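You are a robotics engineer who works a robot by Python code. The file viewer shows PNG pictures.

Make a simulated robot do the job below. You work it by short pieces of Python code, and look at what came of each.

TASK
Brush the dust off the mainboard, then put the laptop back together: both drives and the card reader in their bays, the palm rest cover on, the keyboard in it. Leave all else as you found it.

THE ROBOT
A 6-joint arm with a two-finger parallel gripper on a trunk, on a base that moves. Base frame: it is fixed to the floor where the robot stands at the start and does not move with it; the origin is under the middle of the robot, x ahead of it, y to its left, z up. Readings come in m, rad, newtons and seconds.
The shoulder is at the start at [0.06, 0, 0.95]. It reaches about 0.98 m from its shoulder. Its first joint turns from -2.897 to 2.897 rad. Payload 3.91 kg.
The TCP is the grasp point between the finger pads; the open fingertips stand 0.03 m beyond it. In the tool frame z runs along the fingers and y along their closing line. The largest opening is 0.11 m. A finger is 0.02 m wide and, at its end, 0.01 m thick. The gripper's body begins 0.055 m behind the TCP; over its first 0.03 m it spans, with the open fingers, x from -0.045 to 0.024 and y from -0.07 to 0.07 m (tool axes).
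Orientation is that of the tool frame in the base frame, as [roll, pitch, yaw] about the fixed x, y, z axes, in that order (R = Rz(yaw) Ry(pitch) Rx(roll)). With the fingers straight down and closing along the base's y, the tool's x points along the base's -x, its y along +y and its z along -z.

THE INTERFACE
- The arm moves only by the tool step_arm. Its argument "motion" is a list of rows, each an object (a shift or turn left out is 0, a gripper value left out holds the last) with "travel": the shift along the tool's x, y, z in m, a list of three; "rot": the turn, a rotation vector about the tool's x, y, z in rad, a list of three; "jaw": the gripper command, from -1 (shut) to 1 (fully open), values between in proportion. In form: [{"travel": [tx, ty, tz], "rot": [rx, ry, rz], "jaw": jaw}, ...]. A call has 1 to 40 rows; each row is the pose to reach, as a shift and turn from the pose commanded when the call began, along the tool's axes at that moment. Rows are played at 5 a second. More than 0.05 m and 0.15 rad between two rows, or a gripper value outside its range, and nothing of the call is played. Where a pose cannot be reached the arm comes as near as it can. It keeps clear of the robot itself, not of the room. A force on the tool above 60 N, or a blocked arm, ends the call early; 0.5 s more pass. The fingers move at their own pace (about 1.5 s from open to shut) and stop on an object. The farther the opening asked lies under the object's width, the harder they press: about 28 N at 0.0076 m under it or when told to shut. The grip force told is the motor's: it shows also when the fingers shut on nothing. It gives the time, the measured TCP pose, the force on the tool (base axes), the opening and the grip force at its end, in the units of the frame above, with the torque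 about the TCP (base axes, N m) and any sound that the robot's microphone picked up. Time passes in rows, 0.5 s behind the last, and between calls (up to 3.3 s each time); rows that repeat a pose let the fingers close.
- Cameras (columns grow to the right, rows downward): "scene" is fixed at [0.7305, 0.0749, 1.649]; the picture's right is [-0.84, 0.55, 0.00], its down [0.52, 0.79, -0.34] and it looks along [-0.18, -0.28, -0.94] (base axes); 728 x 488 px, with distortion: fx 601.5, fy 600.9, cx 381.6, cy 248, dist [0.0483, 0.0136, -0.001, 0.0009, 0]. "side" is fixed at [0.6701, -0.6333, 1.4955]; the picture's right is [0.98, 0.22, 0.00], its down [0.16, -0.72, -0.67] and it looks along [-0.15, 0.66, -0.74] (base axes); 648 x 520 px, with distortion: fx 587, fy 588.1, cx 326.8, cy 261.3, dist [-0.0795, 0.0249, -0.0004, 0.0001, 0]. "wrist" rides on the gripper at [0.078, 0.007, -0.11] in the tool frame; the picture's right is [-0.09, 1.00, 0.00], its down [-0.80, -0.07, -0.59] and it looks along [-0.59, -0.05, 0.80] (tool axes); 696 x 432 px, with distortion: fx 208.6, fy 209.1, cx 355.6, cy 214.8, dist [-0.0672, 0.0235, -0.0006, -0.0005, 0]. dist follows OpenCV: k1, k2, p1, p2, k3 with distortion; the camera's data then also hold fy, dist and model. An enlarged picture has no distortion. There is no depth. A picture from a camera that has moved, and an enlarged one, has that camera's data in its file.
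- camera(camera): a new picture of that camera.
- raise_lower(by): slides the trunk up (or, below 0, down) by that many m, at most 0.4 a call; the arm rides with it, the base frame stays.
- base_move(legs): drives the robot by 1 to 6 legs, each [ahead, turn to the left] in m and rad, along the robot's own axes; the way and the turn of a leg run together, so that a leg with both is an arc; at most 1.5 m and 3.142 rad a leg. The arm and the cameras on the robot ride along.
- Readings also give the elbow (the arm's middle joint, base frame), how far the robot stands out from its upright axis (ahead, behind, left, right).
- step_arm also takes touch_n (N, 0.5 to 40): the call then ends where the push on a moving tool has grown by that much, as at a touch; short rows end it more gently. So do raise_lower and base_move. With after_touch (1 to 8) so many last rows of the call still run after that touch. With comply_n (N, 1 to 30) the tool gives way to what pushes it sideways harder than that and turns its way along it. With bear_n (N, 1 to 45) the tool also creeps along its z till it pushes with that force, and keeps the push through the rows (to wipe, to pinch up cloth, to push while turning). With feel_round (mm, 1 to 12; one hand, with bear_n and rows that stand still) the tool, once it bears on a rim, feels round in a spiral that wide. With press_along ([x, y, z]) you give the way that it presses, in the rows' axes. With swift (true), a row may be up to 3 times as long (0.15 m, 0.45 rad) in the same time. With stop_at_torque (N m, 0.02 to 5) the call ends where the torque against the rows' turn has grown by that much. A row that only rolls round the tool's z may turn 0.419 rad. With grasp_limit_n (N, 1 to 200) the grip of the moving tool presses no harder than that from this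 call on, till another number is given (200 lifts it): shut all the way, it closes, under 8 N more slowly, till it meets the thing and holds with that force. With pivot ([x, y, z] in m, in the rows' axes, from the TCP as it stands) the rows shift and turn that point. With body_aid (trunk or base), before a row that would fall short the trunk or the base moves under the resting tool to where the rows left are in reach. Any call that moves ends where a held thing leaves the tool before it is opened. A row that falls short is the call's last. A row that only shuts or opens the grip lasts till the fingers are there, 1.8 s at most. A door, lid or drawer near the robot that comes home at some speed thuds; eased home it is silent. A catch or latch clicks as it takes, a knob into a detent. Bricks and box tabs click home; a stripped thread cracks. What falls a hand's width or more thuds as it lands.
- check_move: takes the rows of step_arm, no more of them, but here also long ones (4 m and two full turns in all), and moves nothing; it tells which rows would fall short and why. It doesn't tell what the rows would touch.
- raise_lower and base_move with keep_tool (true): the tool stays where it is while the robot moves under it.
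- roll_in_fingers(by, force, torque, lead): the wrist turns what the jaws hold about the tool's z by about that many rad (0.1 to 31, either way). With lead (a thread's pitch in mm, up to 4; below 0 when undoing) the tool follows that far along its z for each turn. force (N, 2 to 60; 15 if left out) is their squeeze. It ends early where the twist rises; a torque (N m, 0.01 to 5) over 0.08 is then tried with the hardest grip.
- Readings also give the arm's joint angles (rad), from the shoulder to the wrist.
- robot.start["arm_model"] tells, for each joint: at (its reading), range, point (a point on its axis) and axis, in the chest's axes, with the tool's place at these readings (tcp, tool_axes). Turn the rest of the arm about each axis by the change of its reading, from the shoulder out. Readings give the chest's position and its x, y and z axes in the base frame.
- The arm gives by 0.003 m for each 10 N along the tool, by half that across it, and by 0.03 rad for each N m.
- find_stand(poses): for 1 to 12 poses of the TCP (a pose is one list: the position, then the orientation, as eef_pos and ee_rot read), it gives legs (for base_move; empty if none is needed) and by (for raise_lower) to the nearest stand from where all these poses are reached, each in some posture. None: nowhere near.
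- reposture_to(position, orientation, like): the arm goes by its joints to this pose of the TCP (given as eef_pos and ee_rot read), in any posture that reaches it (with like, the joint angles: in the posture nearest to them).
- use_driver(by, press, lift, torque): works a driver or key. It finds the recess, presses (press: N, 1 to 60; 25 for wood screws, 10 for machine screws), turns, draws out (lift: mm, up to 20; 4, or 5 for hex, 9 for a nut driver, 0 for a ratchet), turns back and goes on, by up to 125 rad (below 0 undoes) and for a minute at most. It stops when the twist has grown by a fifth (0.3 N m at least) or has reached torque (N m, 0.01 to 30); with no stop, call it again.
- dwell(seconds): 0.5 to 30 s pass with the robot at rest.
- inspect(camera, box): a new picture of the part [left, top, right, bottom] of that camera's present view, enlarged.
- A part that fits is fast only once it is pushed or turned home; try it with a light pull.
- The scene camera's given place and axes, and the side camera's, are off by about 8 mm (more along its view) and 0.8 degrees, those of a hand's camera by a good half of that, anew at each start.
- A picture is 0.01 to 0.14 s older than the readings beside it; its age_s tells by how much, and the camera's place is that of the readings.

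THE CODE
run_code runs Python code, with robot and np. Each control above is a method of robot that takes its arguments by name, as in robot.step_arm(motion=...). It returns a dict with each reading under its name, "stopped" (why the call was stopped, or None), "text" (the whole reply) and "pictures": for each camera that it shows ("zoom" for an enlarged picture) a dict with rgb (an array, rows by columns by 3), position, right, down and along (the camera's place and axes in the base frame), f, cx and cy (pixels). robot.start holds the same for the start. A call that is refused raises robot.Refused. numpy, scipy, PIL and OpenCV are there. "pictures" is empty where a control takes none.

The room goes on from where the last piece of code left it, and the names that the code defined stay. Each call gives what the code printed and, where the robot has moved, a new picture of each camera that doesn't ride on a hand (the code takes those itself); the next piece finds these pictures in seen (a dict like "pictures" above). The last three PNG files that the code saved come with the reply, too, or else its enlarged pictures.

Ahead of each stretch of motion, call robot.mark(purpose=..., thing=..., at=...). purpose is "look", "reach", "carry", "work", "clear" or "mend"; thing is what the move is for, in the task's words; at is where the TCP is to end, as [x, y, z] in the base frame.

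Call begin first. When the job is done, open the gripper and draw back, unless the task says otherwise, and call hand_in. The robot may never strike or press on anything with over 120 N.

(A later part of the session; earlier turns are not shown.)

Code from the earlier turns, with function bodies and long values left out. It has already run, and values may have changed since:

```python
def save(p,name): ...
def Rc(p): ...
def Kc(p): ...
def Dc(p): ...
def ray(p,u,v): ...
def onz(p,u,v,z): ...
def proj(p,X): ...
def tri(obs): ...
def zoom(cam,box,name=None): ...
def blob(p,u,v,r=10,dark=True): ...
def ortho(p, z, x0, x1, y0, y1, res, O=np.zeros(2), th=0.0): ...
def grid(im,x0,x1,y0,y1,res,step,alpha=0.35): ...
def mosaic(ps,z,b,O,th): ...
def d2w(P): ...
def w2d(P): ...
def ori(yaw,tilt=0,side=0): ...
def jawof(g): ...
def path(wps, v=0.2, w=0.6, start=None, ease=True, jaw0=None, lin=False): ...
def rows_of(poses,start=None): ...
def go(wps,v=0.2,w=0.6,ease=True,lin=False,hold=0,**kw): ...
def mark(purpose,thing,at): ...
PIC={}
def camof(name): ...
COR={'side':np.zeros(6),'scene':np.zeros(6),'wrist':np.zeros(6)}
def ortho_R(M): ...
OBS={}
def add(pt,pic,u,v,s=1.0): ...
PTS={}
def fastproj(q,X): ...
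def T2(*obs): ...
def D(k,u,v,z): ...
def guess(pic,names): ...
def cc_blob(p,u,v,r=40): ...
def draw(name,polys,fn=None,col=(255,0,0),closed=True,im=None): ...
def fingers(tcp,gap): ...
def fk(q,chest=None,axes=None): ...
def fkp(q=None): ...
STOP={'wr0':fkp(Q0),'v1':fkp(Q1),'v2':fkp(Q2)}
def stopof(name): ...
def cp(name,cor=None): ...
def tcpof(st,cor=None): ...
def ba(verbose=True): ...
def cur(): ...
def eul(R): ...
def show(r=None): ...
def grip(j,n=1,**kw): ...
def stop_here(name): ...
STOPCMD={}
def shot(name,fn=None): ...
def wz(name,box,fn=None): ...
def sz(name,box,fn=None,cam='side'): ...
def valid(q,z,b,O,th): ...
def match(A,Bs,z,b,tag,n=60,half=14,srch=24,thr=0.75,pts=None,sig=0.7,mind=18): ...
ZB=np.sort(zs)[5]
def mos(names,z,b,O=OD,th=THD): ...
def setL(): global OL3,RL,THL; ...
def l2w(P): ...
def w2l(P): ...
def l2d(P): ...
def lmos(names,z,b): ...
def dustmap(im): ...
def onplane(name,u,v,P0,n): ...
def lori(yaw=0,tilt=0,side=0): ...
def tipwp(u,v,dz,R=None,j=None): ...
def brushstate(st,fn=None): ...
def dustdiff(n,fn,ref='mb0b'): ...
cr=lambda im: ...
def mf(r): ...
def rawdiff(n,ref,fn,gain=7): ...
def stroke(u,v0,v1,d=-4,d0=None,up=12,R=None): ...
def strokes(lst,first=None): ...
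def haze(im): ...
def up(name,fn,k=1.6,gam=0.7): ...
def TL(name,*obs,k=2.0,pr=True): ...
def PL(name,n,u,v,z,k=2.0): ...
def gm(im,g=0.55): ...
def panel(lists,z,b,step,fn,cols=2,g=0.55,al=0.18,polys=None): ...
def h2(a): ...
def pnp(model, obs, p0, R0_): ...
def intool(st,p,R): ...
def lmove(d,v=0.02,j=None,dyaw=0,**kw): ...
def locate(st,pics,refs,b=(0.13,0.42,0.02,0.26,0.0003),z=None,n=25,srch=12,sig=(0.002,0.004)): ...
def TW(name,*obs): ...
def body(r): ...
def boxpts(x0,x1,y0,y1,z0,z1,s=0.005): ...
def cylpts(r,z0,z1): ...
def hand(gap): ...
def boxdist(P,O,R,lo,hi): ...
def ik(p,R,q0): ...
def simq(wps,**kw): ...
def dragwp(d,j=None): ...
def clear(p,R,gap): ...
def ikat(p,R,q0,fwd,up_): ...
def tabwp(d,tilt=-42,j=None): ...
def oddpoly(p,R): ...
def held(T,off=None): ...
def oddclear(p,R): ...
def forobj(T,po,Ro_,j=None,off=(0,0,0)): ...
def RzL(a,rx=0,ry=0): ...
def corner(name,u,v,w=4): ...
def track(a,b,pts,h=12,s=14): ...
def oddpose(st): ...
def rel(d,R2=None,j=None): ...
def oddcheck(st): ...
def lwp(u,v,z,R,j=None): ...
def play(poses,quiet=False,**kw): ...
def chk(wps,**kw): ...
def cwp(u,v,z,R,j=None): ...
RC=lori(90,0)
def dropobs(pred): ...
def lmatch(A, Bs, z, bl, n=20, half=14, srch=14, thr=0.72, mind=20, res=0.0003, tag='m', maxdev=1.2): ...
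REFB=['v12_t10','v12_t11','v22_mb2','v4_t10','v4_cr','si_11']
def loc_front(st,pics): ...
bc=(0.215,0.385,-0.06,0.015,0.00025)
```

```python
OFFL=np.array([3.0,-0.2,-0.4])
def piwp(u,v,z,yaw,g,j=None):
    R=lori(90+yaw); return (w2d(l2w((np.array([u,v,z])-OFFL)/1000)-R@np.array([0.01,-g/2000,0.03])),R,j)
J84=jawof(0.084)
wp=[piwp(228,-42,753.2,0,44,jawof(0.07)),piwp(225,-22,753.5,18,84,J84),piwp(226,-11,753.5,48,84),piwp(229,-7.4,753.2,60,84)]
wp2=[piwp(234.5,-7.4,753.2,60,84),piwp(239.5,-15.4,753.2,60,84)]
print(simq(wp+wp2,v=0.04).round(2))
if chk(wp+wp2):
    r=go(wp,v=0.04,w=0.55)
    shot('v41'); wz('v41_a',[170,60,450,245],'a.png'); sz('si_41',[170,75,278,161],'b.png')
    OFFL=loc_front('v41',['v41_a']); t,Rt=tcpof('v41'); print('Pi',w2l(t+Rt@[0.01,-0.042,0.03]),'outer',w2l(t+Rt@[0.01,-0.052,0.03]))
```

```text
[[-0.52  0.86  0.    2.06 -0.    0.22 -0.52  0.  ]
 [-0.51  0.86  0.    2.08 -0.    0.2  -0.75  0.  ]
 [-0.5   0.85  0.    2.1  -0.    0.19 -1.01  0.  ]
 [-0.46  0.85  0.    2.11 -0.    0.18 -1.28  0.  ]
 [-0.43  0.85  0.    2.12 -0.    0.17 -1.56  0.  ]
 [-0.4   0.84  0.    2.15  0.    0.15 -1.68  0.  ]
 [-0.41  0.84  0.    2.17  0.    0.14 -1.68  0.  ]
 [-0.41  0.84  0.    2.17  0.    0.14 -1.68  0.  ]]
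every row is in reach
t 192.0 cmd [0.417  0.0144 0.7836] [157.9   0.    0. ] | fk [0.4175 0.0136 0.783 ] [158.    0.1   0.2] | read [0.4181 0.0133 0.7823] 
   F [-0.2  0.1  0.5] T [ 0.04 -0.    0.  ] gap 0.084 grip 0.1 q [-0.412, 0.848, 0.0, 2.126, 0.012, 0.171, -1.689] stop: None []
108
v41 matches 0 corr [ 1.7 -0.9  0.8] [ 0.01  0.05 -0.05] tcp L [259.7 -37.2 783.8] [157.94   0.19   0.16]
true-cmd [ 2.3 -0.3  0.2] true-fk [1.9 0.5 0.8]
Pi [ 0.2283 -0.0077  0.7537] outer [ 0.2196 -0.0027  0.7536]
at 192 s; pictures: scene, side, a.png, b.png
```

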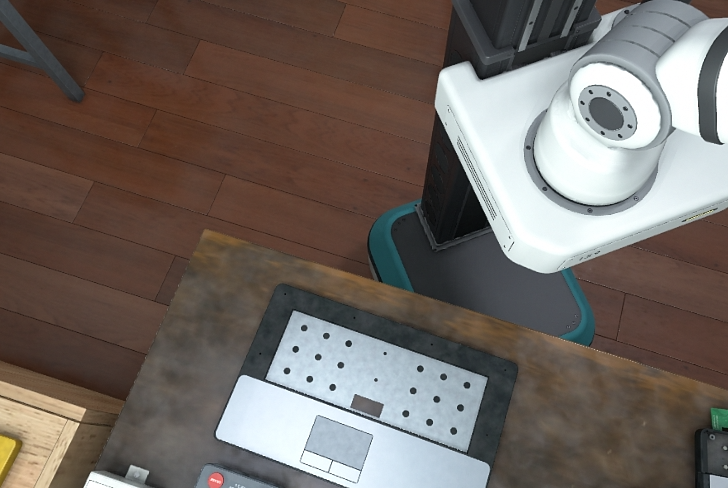

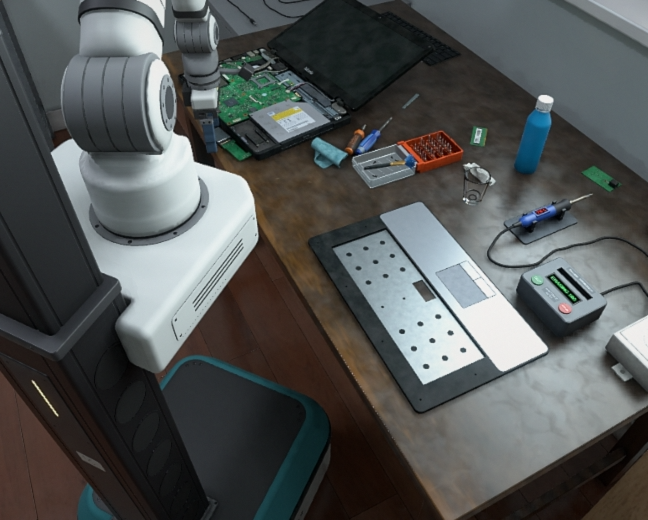

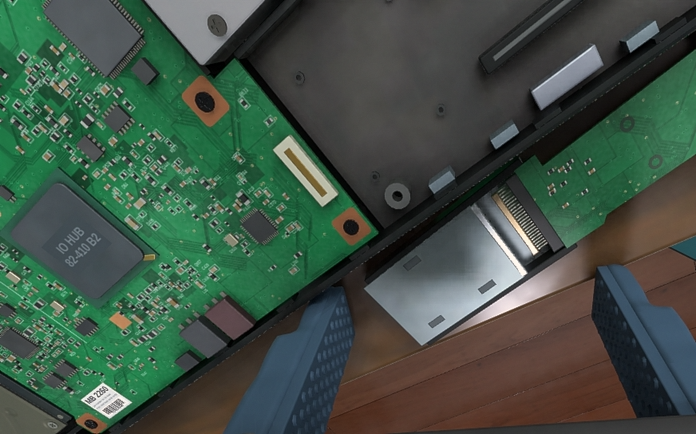

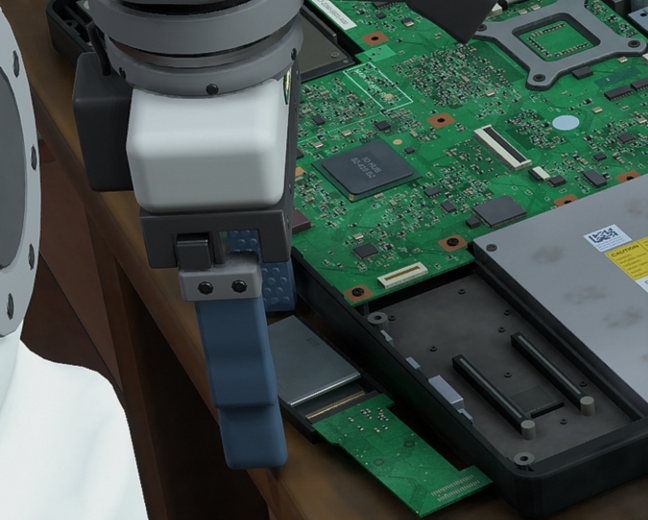

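```python
r=go([piwp(234.5,-6.9,753.2,60,84),piwp(240,-15.2,753.2,60,84)],v=0.014,lin=True,touch_n=4)
shot('v42'); wz('v42_a',[170,60,450,245],'b.png'); sz('si_42',[170,75,278,161],'c.png')
OFFL=loc_front('v42',['v42_a'])
panel([['v42_a'],['si_42']],0.7572,(0.215,0.385,-0.065,0.015,0.00025),0.01,'a.png',g=0.45)
```

```text
t 194.0 cmd [0.4296 0.0084 0.783 ] [157.9   0.    0. ] | fk [0.4305 0.0085 0.7825] [157.8   0.1   0.1] | read [0.4309 0.0082 0.782 ] 
   F [ 0.4 -0.2  0.5] T [-0.02  0.01 -0.01] gap 0.084 grip 0.0 q [-0.408, 0.84, 0.0, 2.168, 0.012, 0.136, -1.689] stop: None []
98
v42 matches 0 corr [ 1.2 -1.2  0.7] [0.01 0.02 0.11] tcp L [271.7 -44.6 783.2] [157.87   0.12   0.11]
true-cmd [ 2.6 -0.   0.2] true-fk [ 1.7 -0.1  0.7]
at 194 s; pictures: scene, side, b.png, c.png, a.png
```

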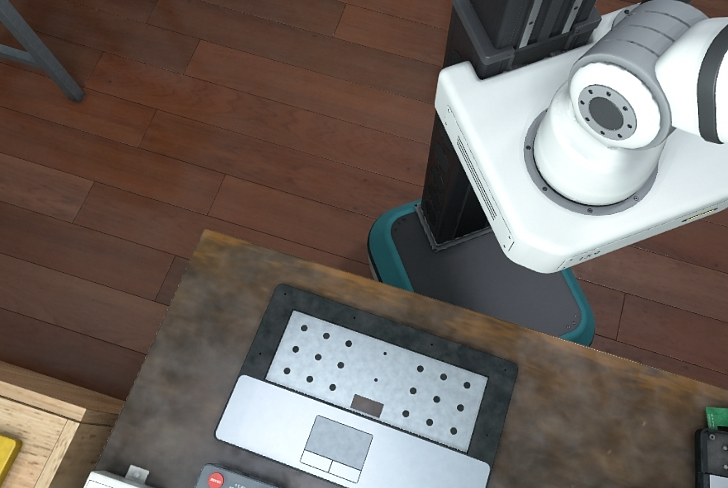

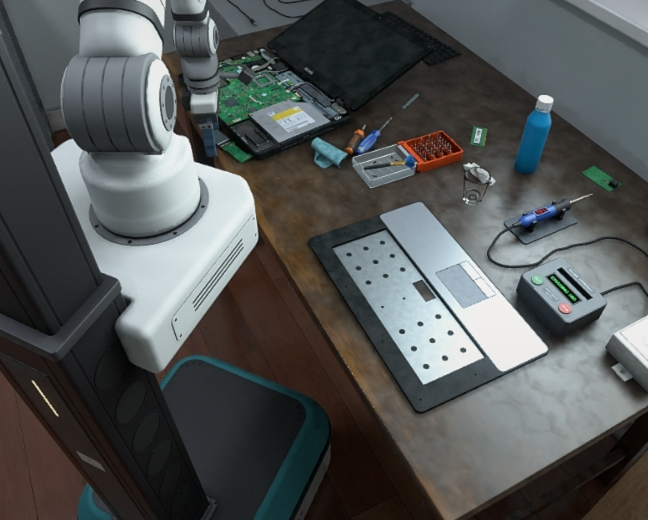

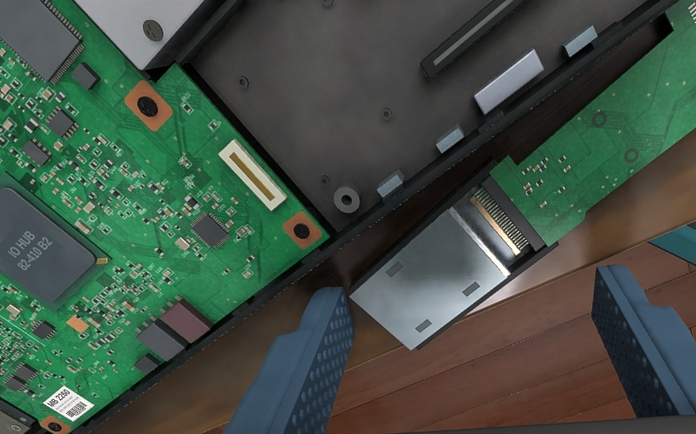

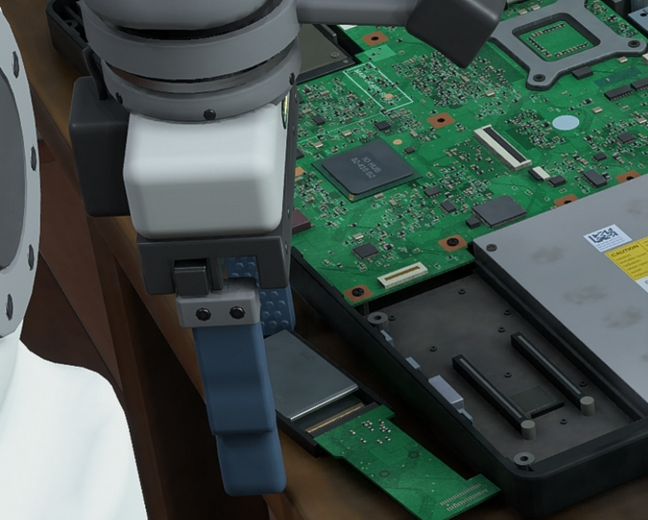

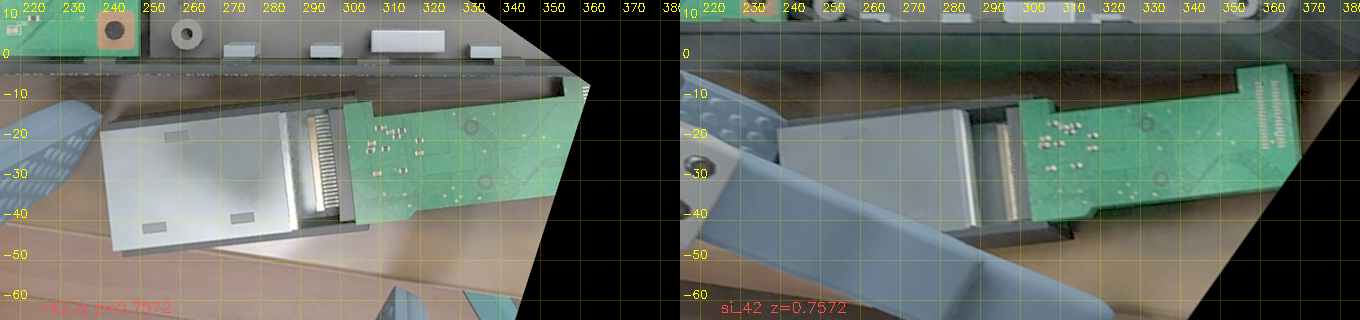

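```python
OFFL=np.array([2.7,-0.1,0.1])
r=go([piwp(241.7,-18.3,753.2,60,84)],v=0.012,touch_n=4,ease=False)
CY=7.2; cc0=np.array([241.7,-20.3])+15.0*np.array([np.sin(np.radians(CY)),-np.cos(np.radians(CY))])+9*np.array([np.cos(np.radians(CY)),np.sin(np.radians(CY))])
RCG=lori(90+CY); J40=jawof(0.0395)
wp=[piwp(238,-16.5,755,59,84),piwp(236,-17,776,52,84,J84),lwp(cc0[0],cc0[1],808,lori(90+25),J40),lwp(cc0[0],cc0[1],805,RCG)]
mark('reach','card reader',lwp(cc0[0],cc0[1],784.4,RCG)[0])
if chk(wp):
    go(wp,v=[0.03,0.05,0.05,0.03],w=0.5,hold=1)
    shot('v43'); wz('v43_a',[215,45,475,245],'b.png'); sz('si_43',[170,75,278,161],'c.png')
    OFFL=loc_front('v43',['v43_a'])
    panel([['v43_a'],['si_43']],0.7574,(0.215,0.385,-0.065,0.015,0.00025),0.01,'a.png',g=0.45)
```

```text
t 194.8 cmd [0.4314 0.0053 0.7831] [157.9   0.    0. ] | fk [0.4321 0.0051 0.7831] [157.9   0.1  -0. ] | read [0.4325 0.0037 0.7825] 
   F [ 0.4 -0.8 -0.3] T [-0.    0.01  0.  ] gap 0.084 grip 0.2 q [-0.415, 0.836, 0.0, 2.178, 0.012, 0.127, -1.684] stop: None []
every row is in reach
t 197.9 cmd [0.4091 0.0162 0.8049] [105.1   0.    0. ] | fk [0.4109 0.0165 0.8047] [105.3   0.1   0.1] | read [0.4111 0.0162 0.8041] 
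   F [ 0.1  0.2 -0.8] T [ 0.01  0.   -0.04] gap 0.0399 grip 0.1 q [-0.414, 0.798, 0.0, 2.122, 0.014, 0.222, -0.77] stop: None []
54
v43 matches 0 corr [ 0.7 -1.3  0.6] [-0.01  0.01 -0.02] tcp L [253.  -34.4 805.3] [105.33   0.11   0.16]
true-cmd [ 3.2 -0.4  0.4] true-fk [ 1.4 -0.5  0.6]
at 198 s; pictures: scene, side, b.png, c.png, a.png
```

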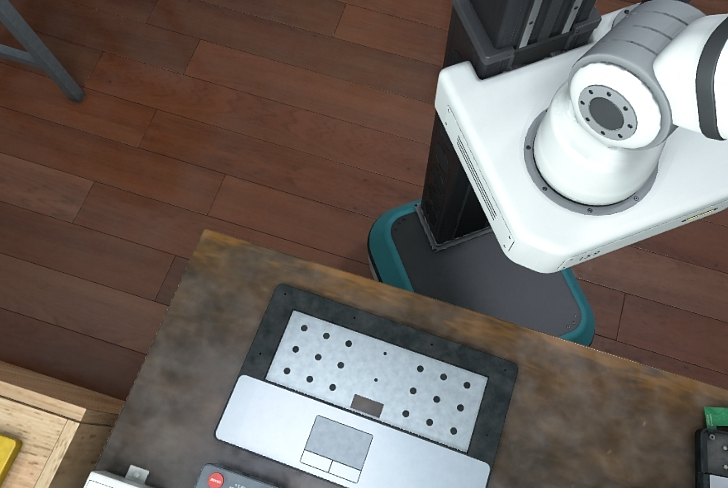

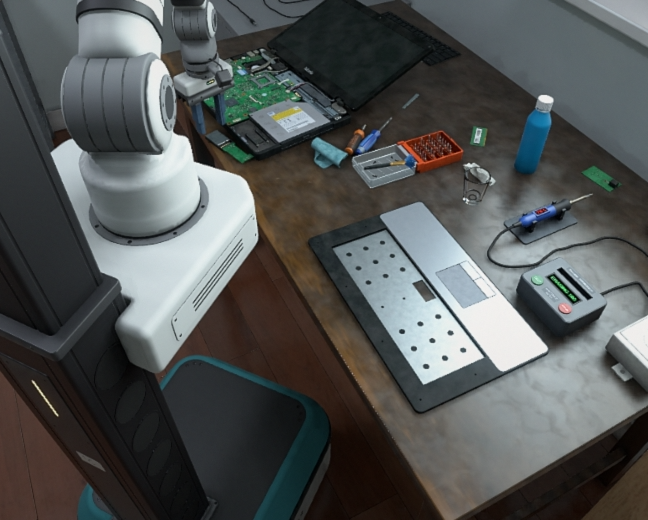

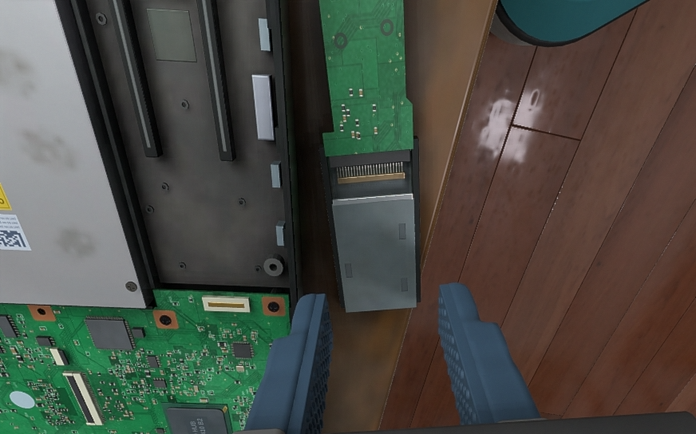

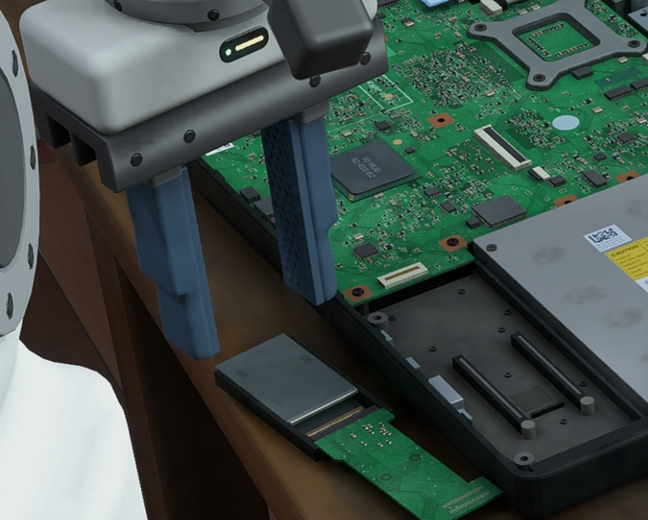

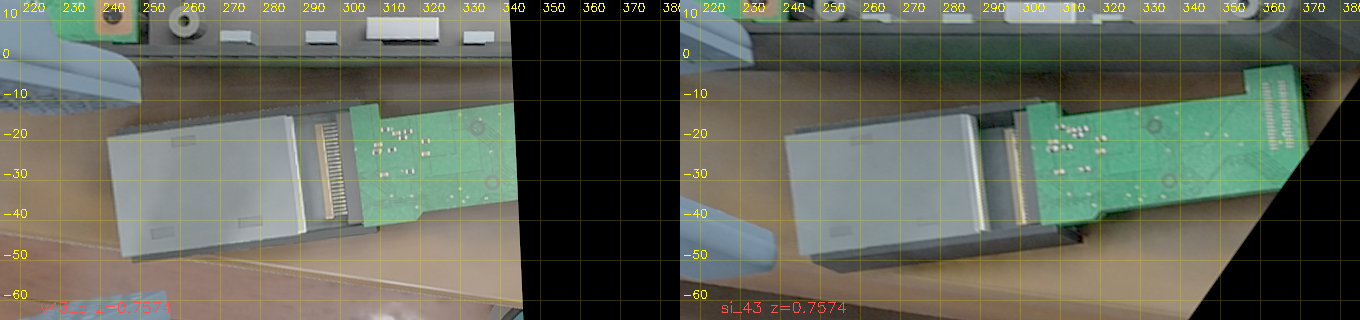

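```python
import inspect as _i
print(OFFL)
show()
up('v43_a','a.png',1)
```

```text
[ 3.1765 -0.4004  0.3903]
t 197.9 cmd [0.4091 0.0162 0.8049] [105.1   0.    0. ] | fk [0.4109 0.0165 0.8047] [105.3   0.1   0.1] | read [0.4111 0.0162 0.8041] 
   F [ 0.1  0.2 -0.8] T [ 0.01  0.   -0.04] gap 0.0399 grip 0.1 q [-0.414, 0.798, 0.0, 2.122, 0.014, 0.222, -0.77] stop: None []
at 198 s; pictures: a.png
```

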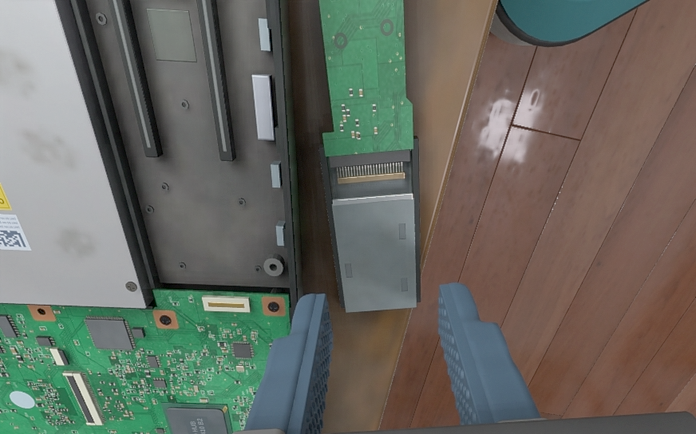

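```python
from PIL import Image
s=robot.camera(camera='scene')['pictures']['scene']; d=robot.camera(camera='side')['pictures']['side']
Image.fromarray(s['rgb']).resize((1456,976),Image.LANCZOS).save('s.png')
Image.fromarray(d['rgb']).resize((1296,1040),Image.LANCZOS).save('d.png')
print(cur())
print(w2l(d2w(cur()[0]))*1000)
print(RCG)
import dis
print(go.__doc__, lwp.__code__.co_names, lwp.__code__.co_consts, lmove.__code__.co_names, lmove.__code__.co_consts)
print(lwp(253,-33,784.4,RCG))
```

```text
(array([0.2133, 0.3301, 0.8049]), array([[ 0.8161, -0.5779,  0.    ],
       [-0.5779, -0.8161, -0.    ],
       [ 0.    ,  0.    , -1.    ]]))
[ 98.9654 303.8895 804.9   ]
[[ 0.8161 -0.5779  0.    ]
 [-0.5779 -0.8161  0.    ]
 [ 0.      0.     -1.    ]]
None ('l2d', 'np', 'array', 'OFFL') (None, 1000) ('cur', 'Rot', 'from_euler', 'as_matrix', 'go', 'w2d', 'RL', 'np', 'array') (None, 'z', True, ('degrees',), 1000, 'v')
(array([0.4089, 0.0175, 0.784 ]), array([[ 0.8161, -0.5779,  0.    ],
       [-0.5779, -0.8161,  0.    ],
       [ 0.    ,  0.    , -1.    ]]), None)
at 198 s; pictures: s.png, d.png
```

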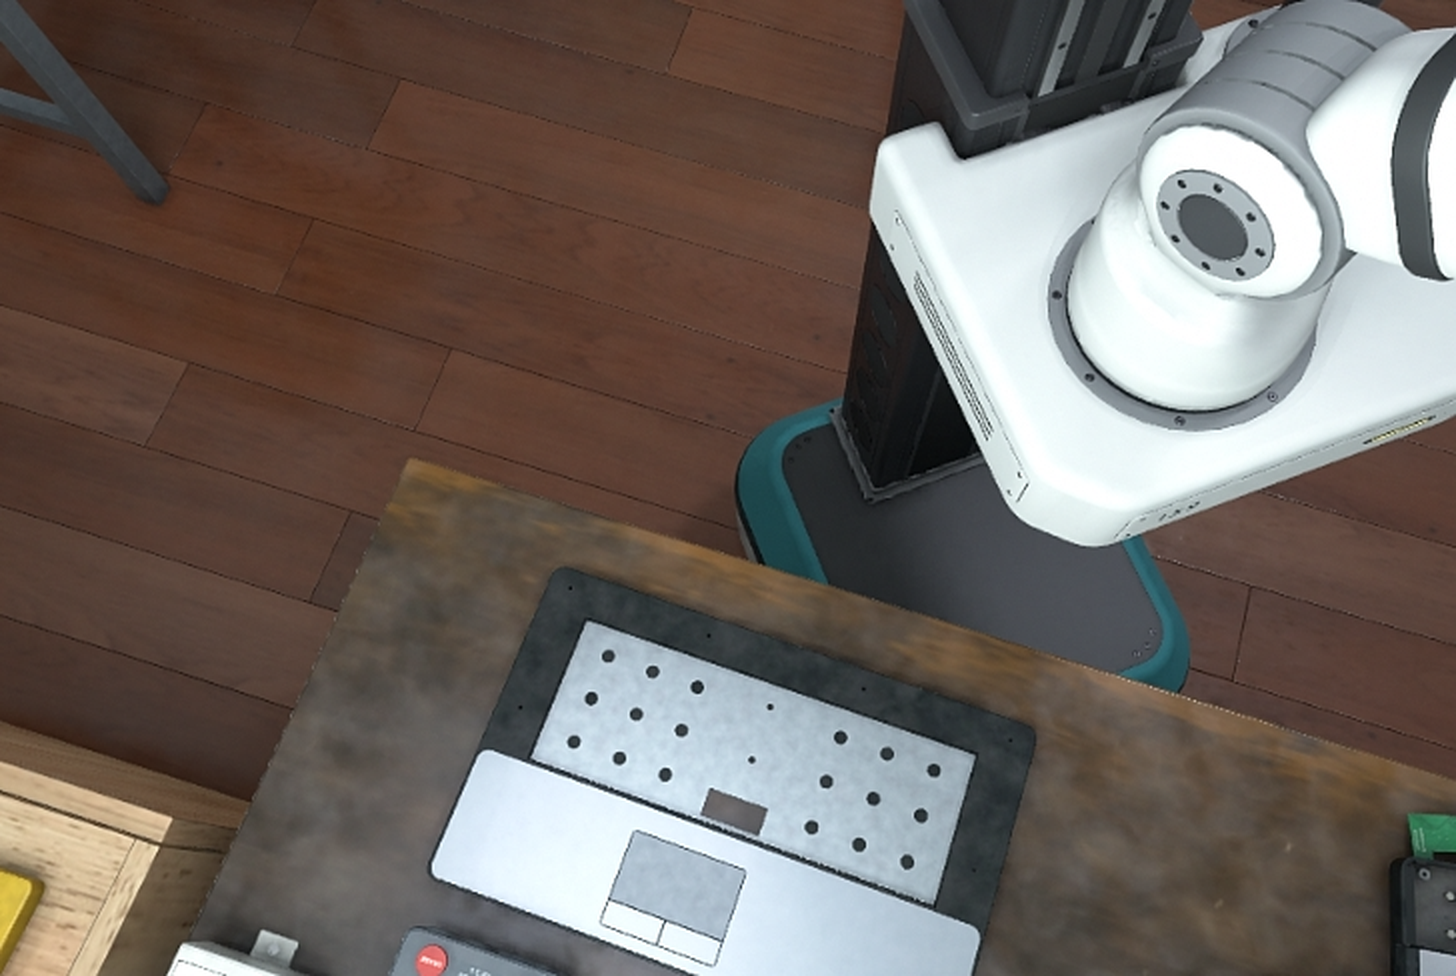

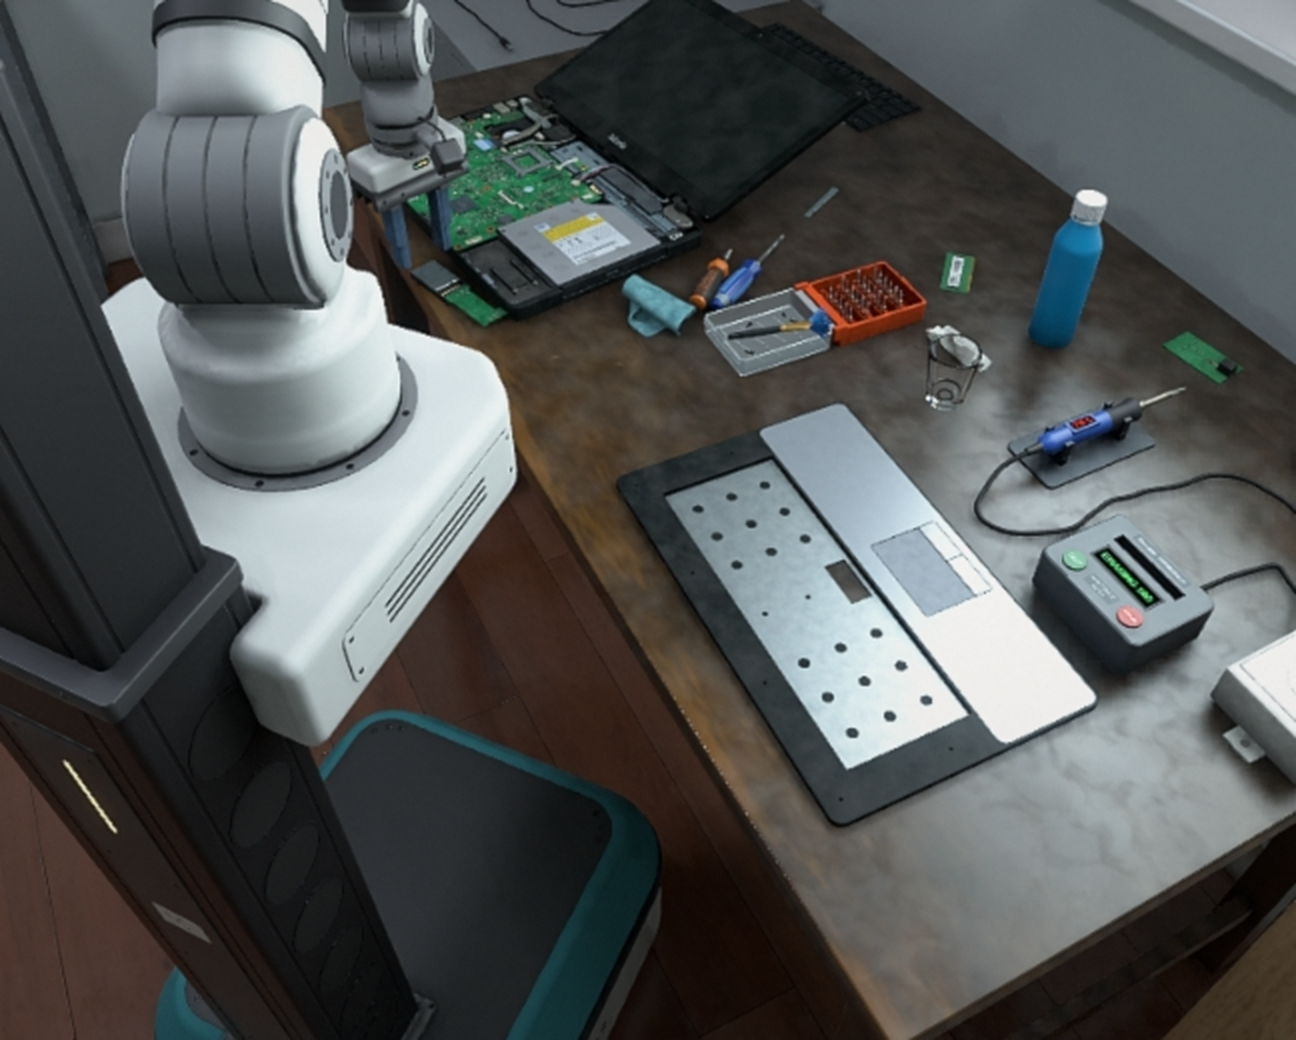

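```python
w=[lwp(252.6,-33.7,784.6,RCG)]
mark('reach','card reader',w[-1][0])
if chk(w):
    r=go(w,v=0.03,touch_n=3); show(r)
shot('v44'); up('v44','a.png',1.8) if 'v44' in PIC else print([k for k in PIC if 'v44' in k])
```

```text
every row is in reach
t 199.6 cmd [0.4086 0.0168 0.7842] [105.1   0.    0. ] | fk [0.4111 0.0163 0.7839] [104.8   0.1   0.2] | read [0.4122 0.0163 0.7835] 
   F [ 0.2  0.7 -0.2] T [-0.01 -0.02  0.02] gap 0.0399 grip 0.0 q [-0.414, 0.85, 0.0, 2.107, 0.017, 0.185, -0.764] stop: None []
t 199.6 cmd [0.4086 0.0168 0.7842] [105.1   0.    0. ] | fk [0.4111 0.0163 0.7839] [104.8   0.1   0.2] | read [0.4122 0.0163 0.7835] 
   F [ 0.2  0.7 -0.2] T [-0.01 -0.02  0.02] gap 0.0399 grip 0.0 q [-0.414, 0.85, 0.0, 2.107, 0.017, 0.185, -0.764] stop: None []
at 200 s; pictures: scene, side, a.png
```

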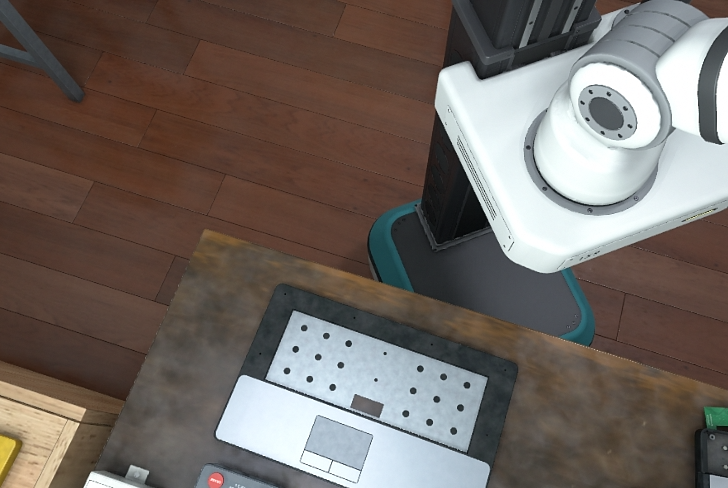

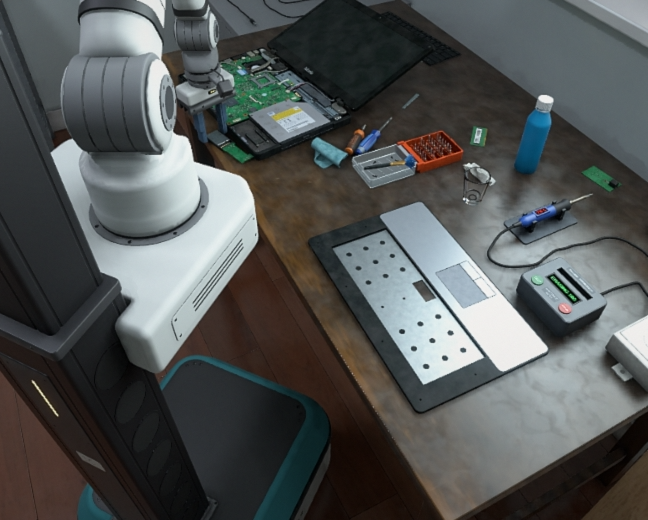

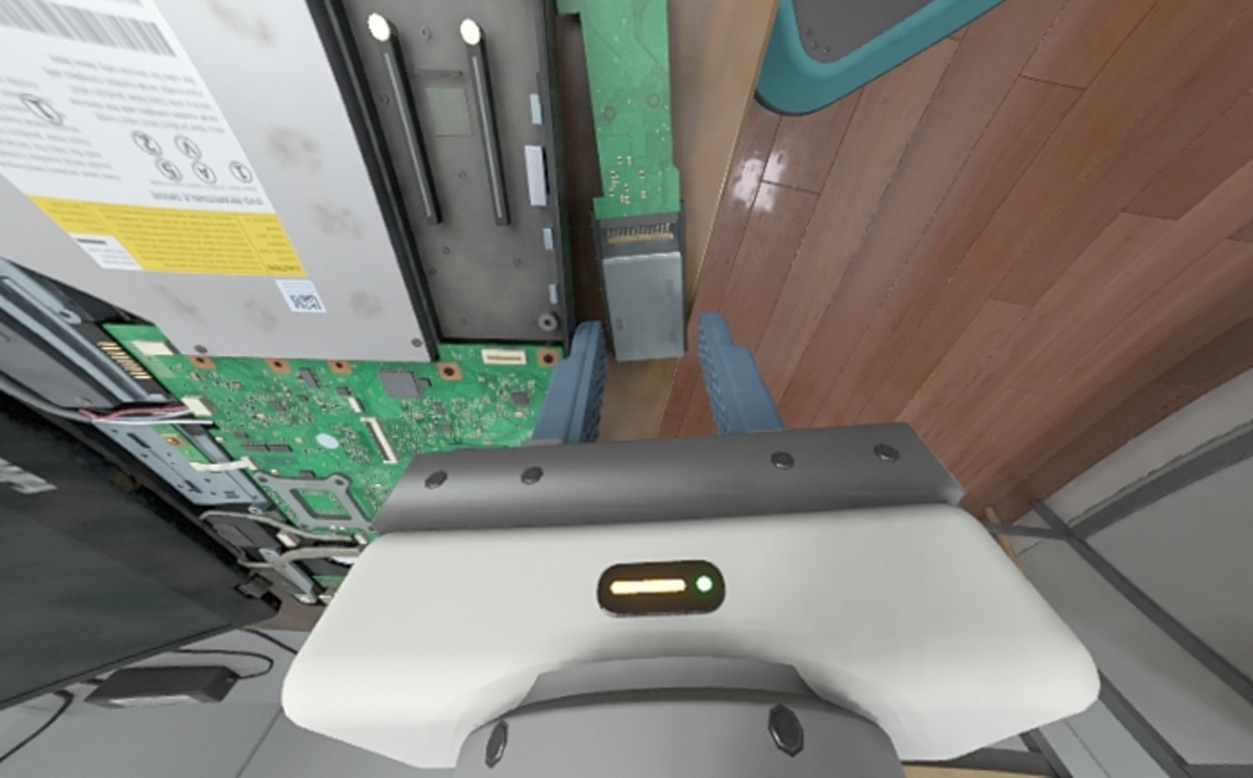

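```python
wz('v44_a',[280,90,440,230],'a.png')
try:
    print(loc_front('v44',['v44']))
except Exception as e:
    import traceback; traceback.print_exc()
p,R=tcpof('v44'); print(w2l(p)*1000, eul(R))
```

```text
51
v44 matches 0 corr [ 1.  -1.4  1. ] [-0.    0.01  0.04] tcp L [253.5 -34.5 784.9] [104.87   0.1    0.16]
true-cmd [ 4.1 -1.2  0.7] true-fk [ 1.6 -0.4  1. ]
[ 4.0562 -1.1673  0.664 ]
[253.4798 -34.4668 784.8738] [104.8714   0.1036   0.1612]
at 200 s; pictures: a.png
```

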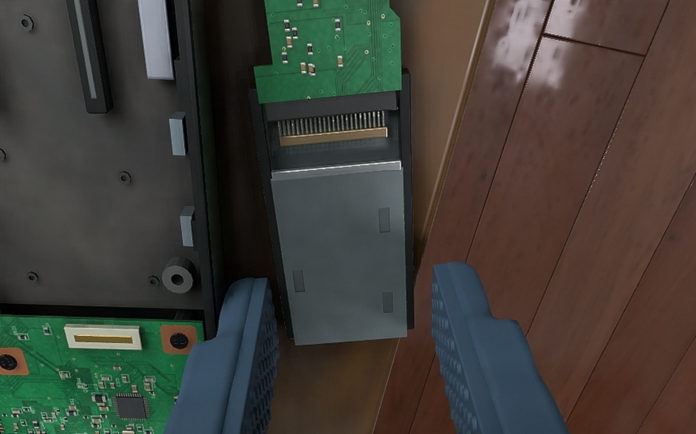

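```python
r=grip(-1); show(r)
shot('v45'); wz('v45_a',[280,90,440,230],'a.png'); wz('v45_b',[290,0,420,110],'b.png')
```

```text
t 200.4 cmd [0.4086 0.0168 0.7842] [105.1   0.    0. ] | fk [0.4125 0.0165 0.7844] [104.8   0.1   0.2] | read [0.4118 0.0161 0.7848] 
   F [-0.3 -0.2  0.8] T [ 0.01 -0.02  0.  ] gap 0.0329 grip 28.0 q [-0.412, 0.848, 0.0, 2.11, 0.017, 0.185, -0.766] stop: None ['mean force: [0.12, 0.11, -0.2]']
t 200.4 cmd [0.4086 0.0168 0.7842] [105.1   0.    0. ] | fk [0.4125 0.0165 0.7844] [104.8   0.1   0.2] | read [0.4118 0.0161 0.7848] 
   F [-0.3 -0.2  0.8] T [ 0.01 -0.02  0.  ] gap 0.0329 grip 28.0 q [-0.412, 0.848, 0.0, 2.11, 0.017, 0.185, -0.766] stop: None ['mean force: [0.12, 0.11, -0.2]']
at 200 s; pictures: scene, side, a.png, b.png
```

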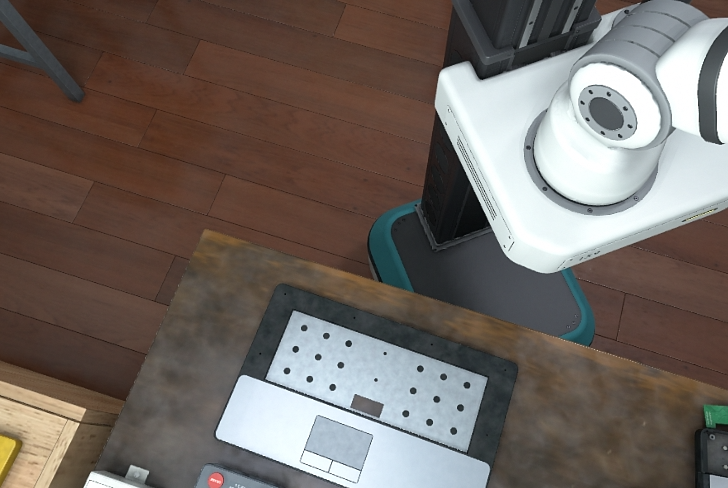

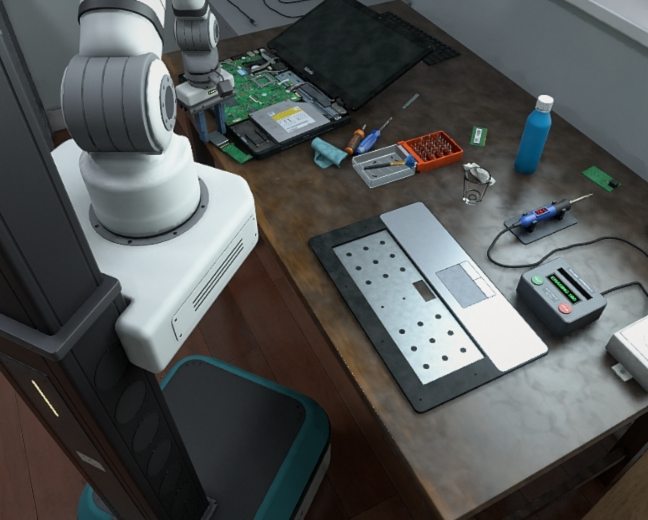

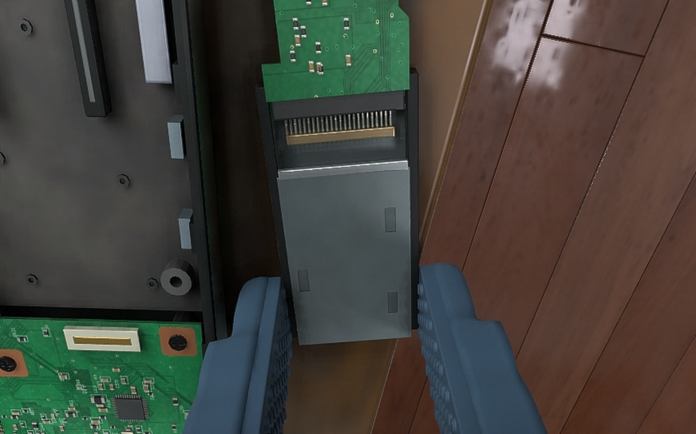

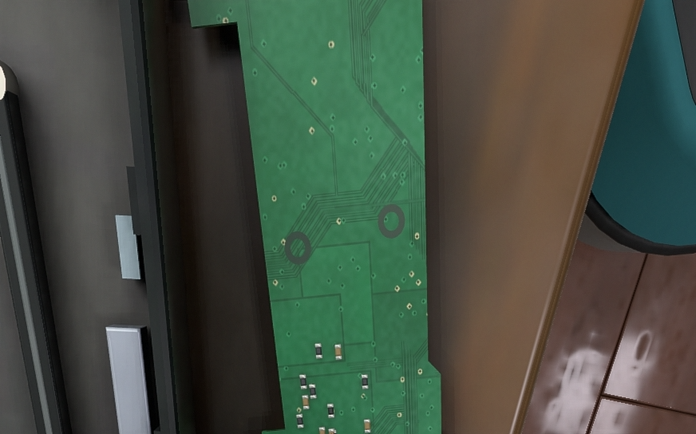

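```python
OFFL=np.array([3.2,-0.4,0.4])
w=[lwp(252.6,-34.0,790,RCG),lwp(254,-33.0,816,RCG)]
mark('carry','card reader',l2d(np.array([0.364,0.0305,0.80])))
if chk(w):
    r=go(w,v=0.06); show(r)
shot('v46'); wz('v46_a',[280,90,440,230],'a.png'); wz('v46_b',[290,0,420,110],'b.png')
sz('si_46',[185,95,275,175],'c.png')
```

```text
every row is in reach
t 201.9 cmd [0.4099 0.0177 0.8156] [105.1   0.    0. ] | fk [0.4113 0.0162 0.8158] [104.8   0.1   0.2] | read [0.4111 0.0168 0.8148] 
   F [ 0.7 -0.1  0.1] T [-0.01 -0.01  0.  ] gap 0.0329 grip 27.5 q [-0.414, 0.77, 0.0, 2.131, 0.014, 0.241, -0.761] stop: None []
t 201.9 cmd [0.4099 0.0177 0.8156] [105.1   0.    0. ] | fk [0.4113 0.0162 0.8158] [104.8   0.1   0.2] | read [0.4111 0.0168 0.8148] 
   F [ 0.7 -0.1  0.1] T [-0.01 -0.01  0.  ] gap 0.0329 grip 27.5 q [-0.414, 0.77, 0.0, 2.131, 0.014, 0.241, -0.761] stop: None []
at 202 s; pictures: scene, side, a.png, b.png, c.png
```

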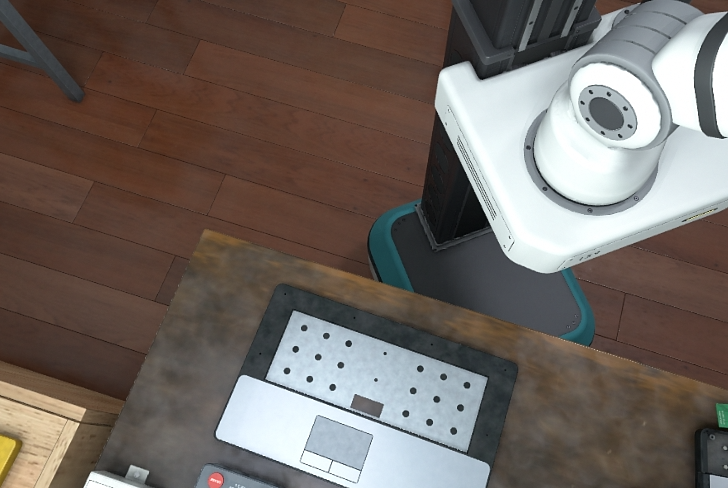

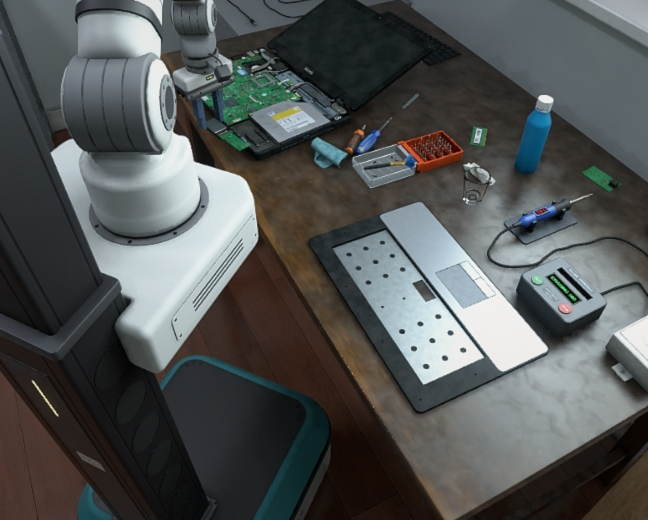

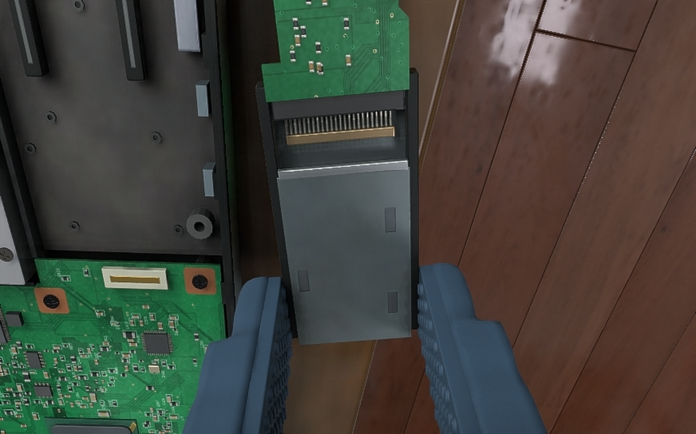

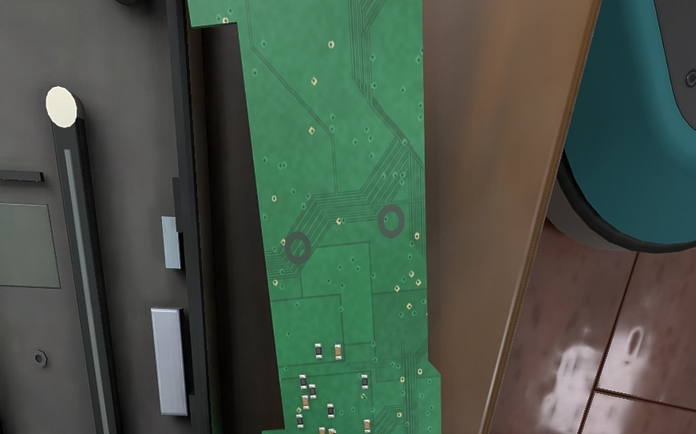

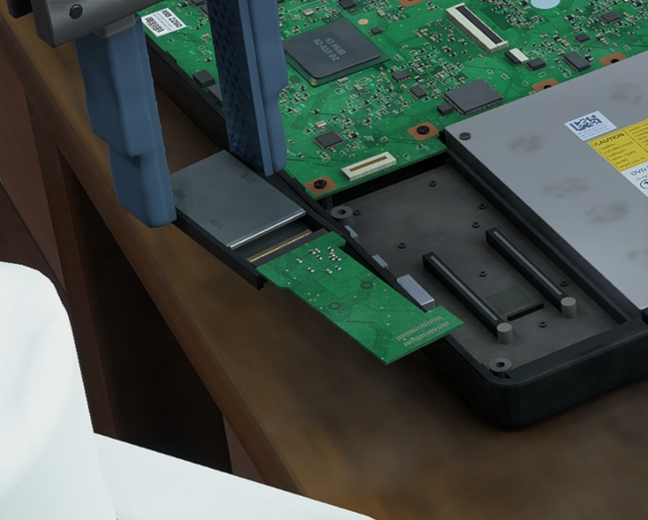

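```python
print(list(PIC.keys()))
print([k for k in PTS if not k.startswith('m') and not k.startswith('H')][:200])
print(loc_front('v46',['v46','v46_a','v46_b']))
```

```text
['v1', 'v1_br', 'v1_pr', 'v1_lap', 'sc_pr', 'si_pr', 'wr0', 'lid', 'mb0', 'mb0b', 'si_br', 'wr0_br', 'si_hand1', 'sc_hand1', 'v2', 'v2_br', 'v2_pr', 'v2_sd', 'si_hand2', 'v2_f', 'v3', 'v3_f', 'si_3', 'v4', 'v4_mb', 'v4_t00', 'v4_t01', 'v4_t02', 'v4_t10', 'v4_t11', 'v4_t12', 'v4_t20', 'v4_t21', 'v4_t22', 'v4_t30', 'v4_t31', 'v4_t32', 'v4_cr', 'v4_hd', 'si_4', 'v4_tray', 'v4_pr', 'v5', 'si_5', 'v5_a', 'v6', 'si_6', 'v6_a', 'v6_cr', 'v7', 'si_7', 'v7_a', 'v8', 'si_8', 'v9', 'si_9', 'v9_a', 'v10', 'si_10', 'v10_a', 'v10_hd', 'v11', 'si_11', 'v11_a', 'v11_hd', 'v11_bay', 'si_hd', 'si_cr', 'v12', 'v12_t00', 'v12_t01', 'v12_t02', 'v12_t03', 'v12_t10', 'v12_t11', 'v12_t12', 'v12_t13', 'v12_t20', 'v12_t21', 'v12_t22', 'v12_t23', 'v12_hd', 'v12_hinge', 'v12_lid', 'v12_odd', 'v12_pr', 'v13', 'si_13', 'v13_lid', 'si_odd', 'si_odd2', 'si_odd3', 'si_T0', 'si_T1', 'si_T2', 'si_T3', 'si_T4', 'si_T5', 'si_T6', 'si_T7', 'si_T8', 'v14', 'v14_hd', 'v14_lap', 'v15', 'v15_hd', 'si_15', 'v16', 'v16_hd', 'si_16', 'v16_mb', 'v17', 'v17_hd', 'v17_mb', 'si_17', 'v18', 'v18_hd', 'v18_mb', 'v19', 'v19_hd', 'si_19', 'v19_mb', 'v20', 'v20_hd', 'v21', 'v21_hd', 'v21_base', 'si_base', 'sc_base', 'v22', 'v22_mb', 'v22_mb2', 'v22_lid', 'v22_kb', 'v22_lidc', 'si_lid2', 'v23', 'v23_a', 'si_23', 'v23_o', 'v23_kb', 'v23_lap', 'v23_kb2', 'v24', 'si_24', 'v25', 'v25_o', 'si_25', 'si_wall', 'v26', 'v26_kb', 'v26_kb2', 'v26_sd', 'v27', 'v27_o', 'v27_kb', 'si_27', 'v27_g', 'v27_l', 'v28', 'si_28', 'v28_l', 'v28_kb', 'v28_o', 'si_29', 'v29', 'si_29b', 'si_30', 'v31', 'v31_o', 'si_31', 'si_31b', 'v31_pr', 'v31_kb', 'v31_l', 'v32', 'v32_o', 'v32_mb',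 'v32_r', 'v32_l', 'v33', 'v33_o', 'v33_r', 'v33_l', 'v33_mb', 'si_33', 'v34', 'v34_o', 'v35', 'si_35', 'v36', 'v36_a', 'v37', 'v37_a', 'si_37', 'v38', 'v38_a', 'si_38', 'v38_b', 'v39', 'v39_a', 'si_39', 'v40', 'v40_a', 'si_40', 'v41', 'v41_a', 'si_41', 'v42', 'v42_a', 'si_42', 'v43', 'v43_a', 'si_43', 'v44', 'v44_a', 'v45', 'v45_a', 'v45_b', 'v46', 'v46_a', 'v46_b', 'si_46']
['h1', 'h2', 'h3', 'h4', 'h5', 'h6', 'fer0', 'fer1', 'scrA', 'scrB', 'rimNL', 'end', 'scrC', 'scrD', 'sdO', 'sdB', 'hs1', 'hs2', 'hs3', 'hs4', 'hs5', 'hs6', 'oddScr', 'oddN', 'oddT', 'bumpR', 'k_v27_kb_0', 'k_v27_kb_21', 'k_v27_kb_26', 'k_v27_kb_35', 'k_v27_kb_36', 'k_v27_kb_38', 'k_v27_kb_43', 'k_v27_kb_45', 'k_v27_kb_48', 'k_v27_kb_1', 'k_v27_kb_4', 'k_v27_kb_10', 'k_v27_kb_12', 'k_v27_kb_15', 'k_v27_kb_16', 'k_v27_kb_17', 'k_v27_kb_18', 'k_v27_kb_20', 'k_v27_kb_23', 'k_v27_kb_24', 'k_v27_kb_31', 'k_v27_kb_32', 'k_v27_kb_42', 'k_v27_kb_2', 'k_v27_kb_3', 'k_v27_kb_5', 'k_v27_kb_7', 'k_v27_kb_8', 'k_v27_kb_9', 'k_v27_kb_11', 'k_v27_kb_13', 'k_v27_kb_14', 'k_v27_kb_22', 'k_v27_kb_25', 'k_v27_kb_30', 'k_v27_kb_33', 'k_v27_kb_34', 'k_v27_kb_37', 'k_v27_kb_40', 'k_v27_kb_41', 'k_v27_kb_44', 'k_v27_kb_46', 'k_v27_kb_47', 'k_v26_kb_0', 'k_v26_kb_1', 'k_v26_kb_2', 'k_v26_kb_3', 'k_v26_kb_4', 'k_v26_kb_5', 'k_v26_kb_6', 'k_v26_kb_7', 'k_v26_kb_8', 'k_v26_kb_9', 'k_v26_kb_10', 'k_v26_kb_11', 'k_v26_kb_12', 'k_v26_kb_13', 'k_v26_kb_14', 'k_v26_kb_15', 'k_v26_kb_16', 'k_v26_kb_17', 'k_v26_kb_18', 'k_v26_kb_19', 'k_v26_kb_20', 'k_v26_kb_21', 'k_v26_kb_22', 'k_v26_kb_23', 'k_v26_kb_24', 'k_v28_kb_0', 'k_v28_kb_1', 'k_v28_kb_2', 'k_v28_kb_3', 'k_v28_kb_5', 'k_v28_kb_6', 'k_v28_kb_7', 'k_v28_kb_9', 'k_v28_kb_10', 'k_v28_kb_11', 'k_v28_kb_12', 'k_v28_kb_14', 'k_v28_kb_15', 'k_v28_kb_16', 'k_v28_kb_18', 'k_v28_kb_19',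 'k_v28_kb_22', 'k_v28_kb_23', 'k_v28_kb_24', 'k_v31_kb_1', 'k_v31_kb_2', 'k_v31_kb_9', 'k_v31_kb_13', 'k_v31_kb_17', 'k_v31_kb_21', 'k_v31_kb_24', 'k_v31_kb_25', 'k_v31_kb_27', 'k_v31_kb_28', 'k_v31_kb_29', 'k_v31_kb_0', 'k_v31_kb_3', 'k_v31_kb_4', 'k_v31_kb_5', 'k_v31_kb_6', 'k_v31_kb_7', 'k_v31_kb_8', 'k_v31_kb_11', 'k_v31_kb_12', 'k_v31_kb_14', 'k_v31_kb_15', 'k_v31_kb_18', 'k_v31_kb_19', 'k_v31_kb_20', 'k_v31_kb_22', 'k_v31_kb_23', 'k_v31_kb_26']
97
v46 matches 0 corr [ 1.2 -0.9  0.2] [ 0.01  0.01 -0.  ] tcp L [253.4 -34.2 816. ] [104.83   0.13   0.15]
true-cmd [ 2.6 -1.6  0.4] true-fk [1.5 0.1 0.2]
[ 2.6358 -1.5783  0.37  ]
at 202 s; pictures: none, as the robot has not moved
```

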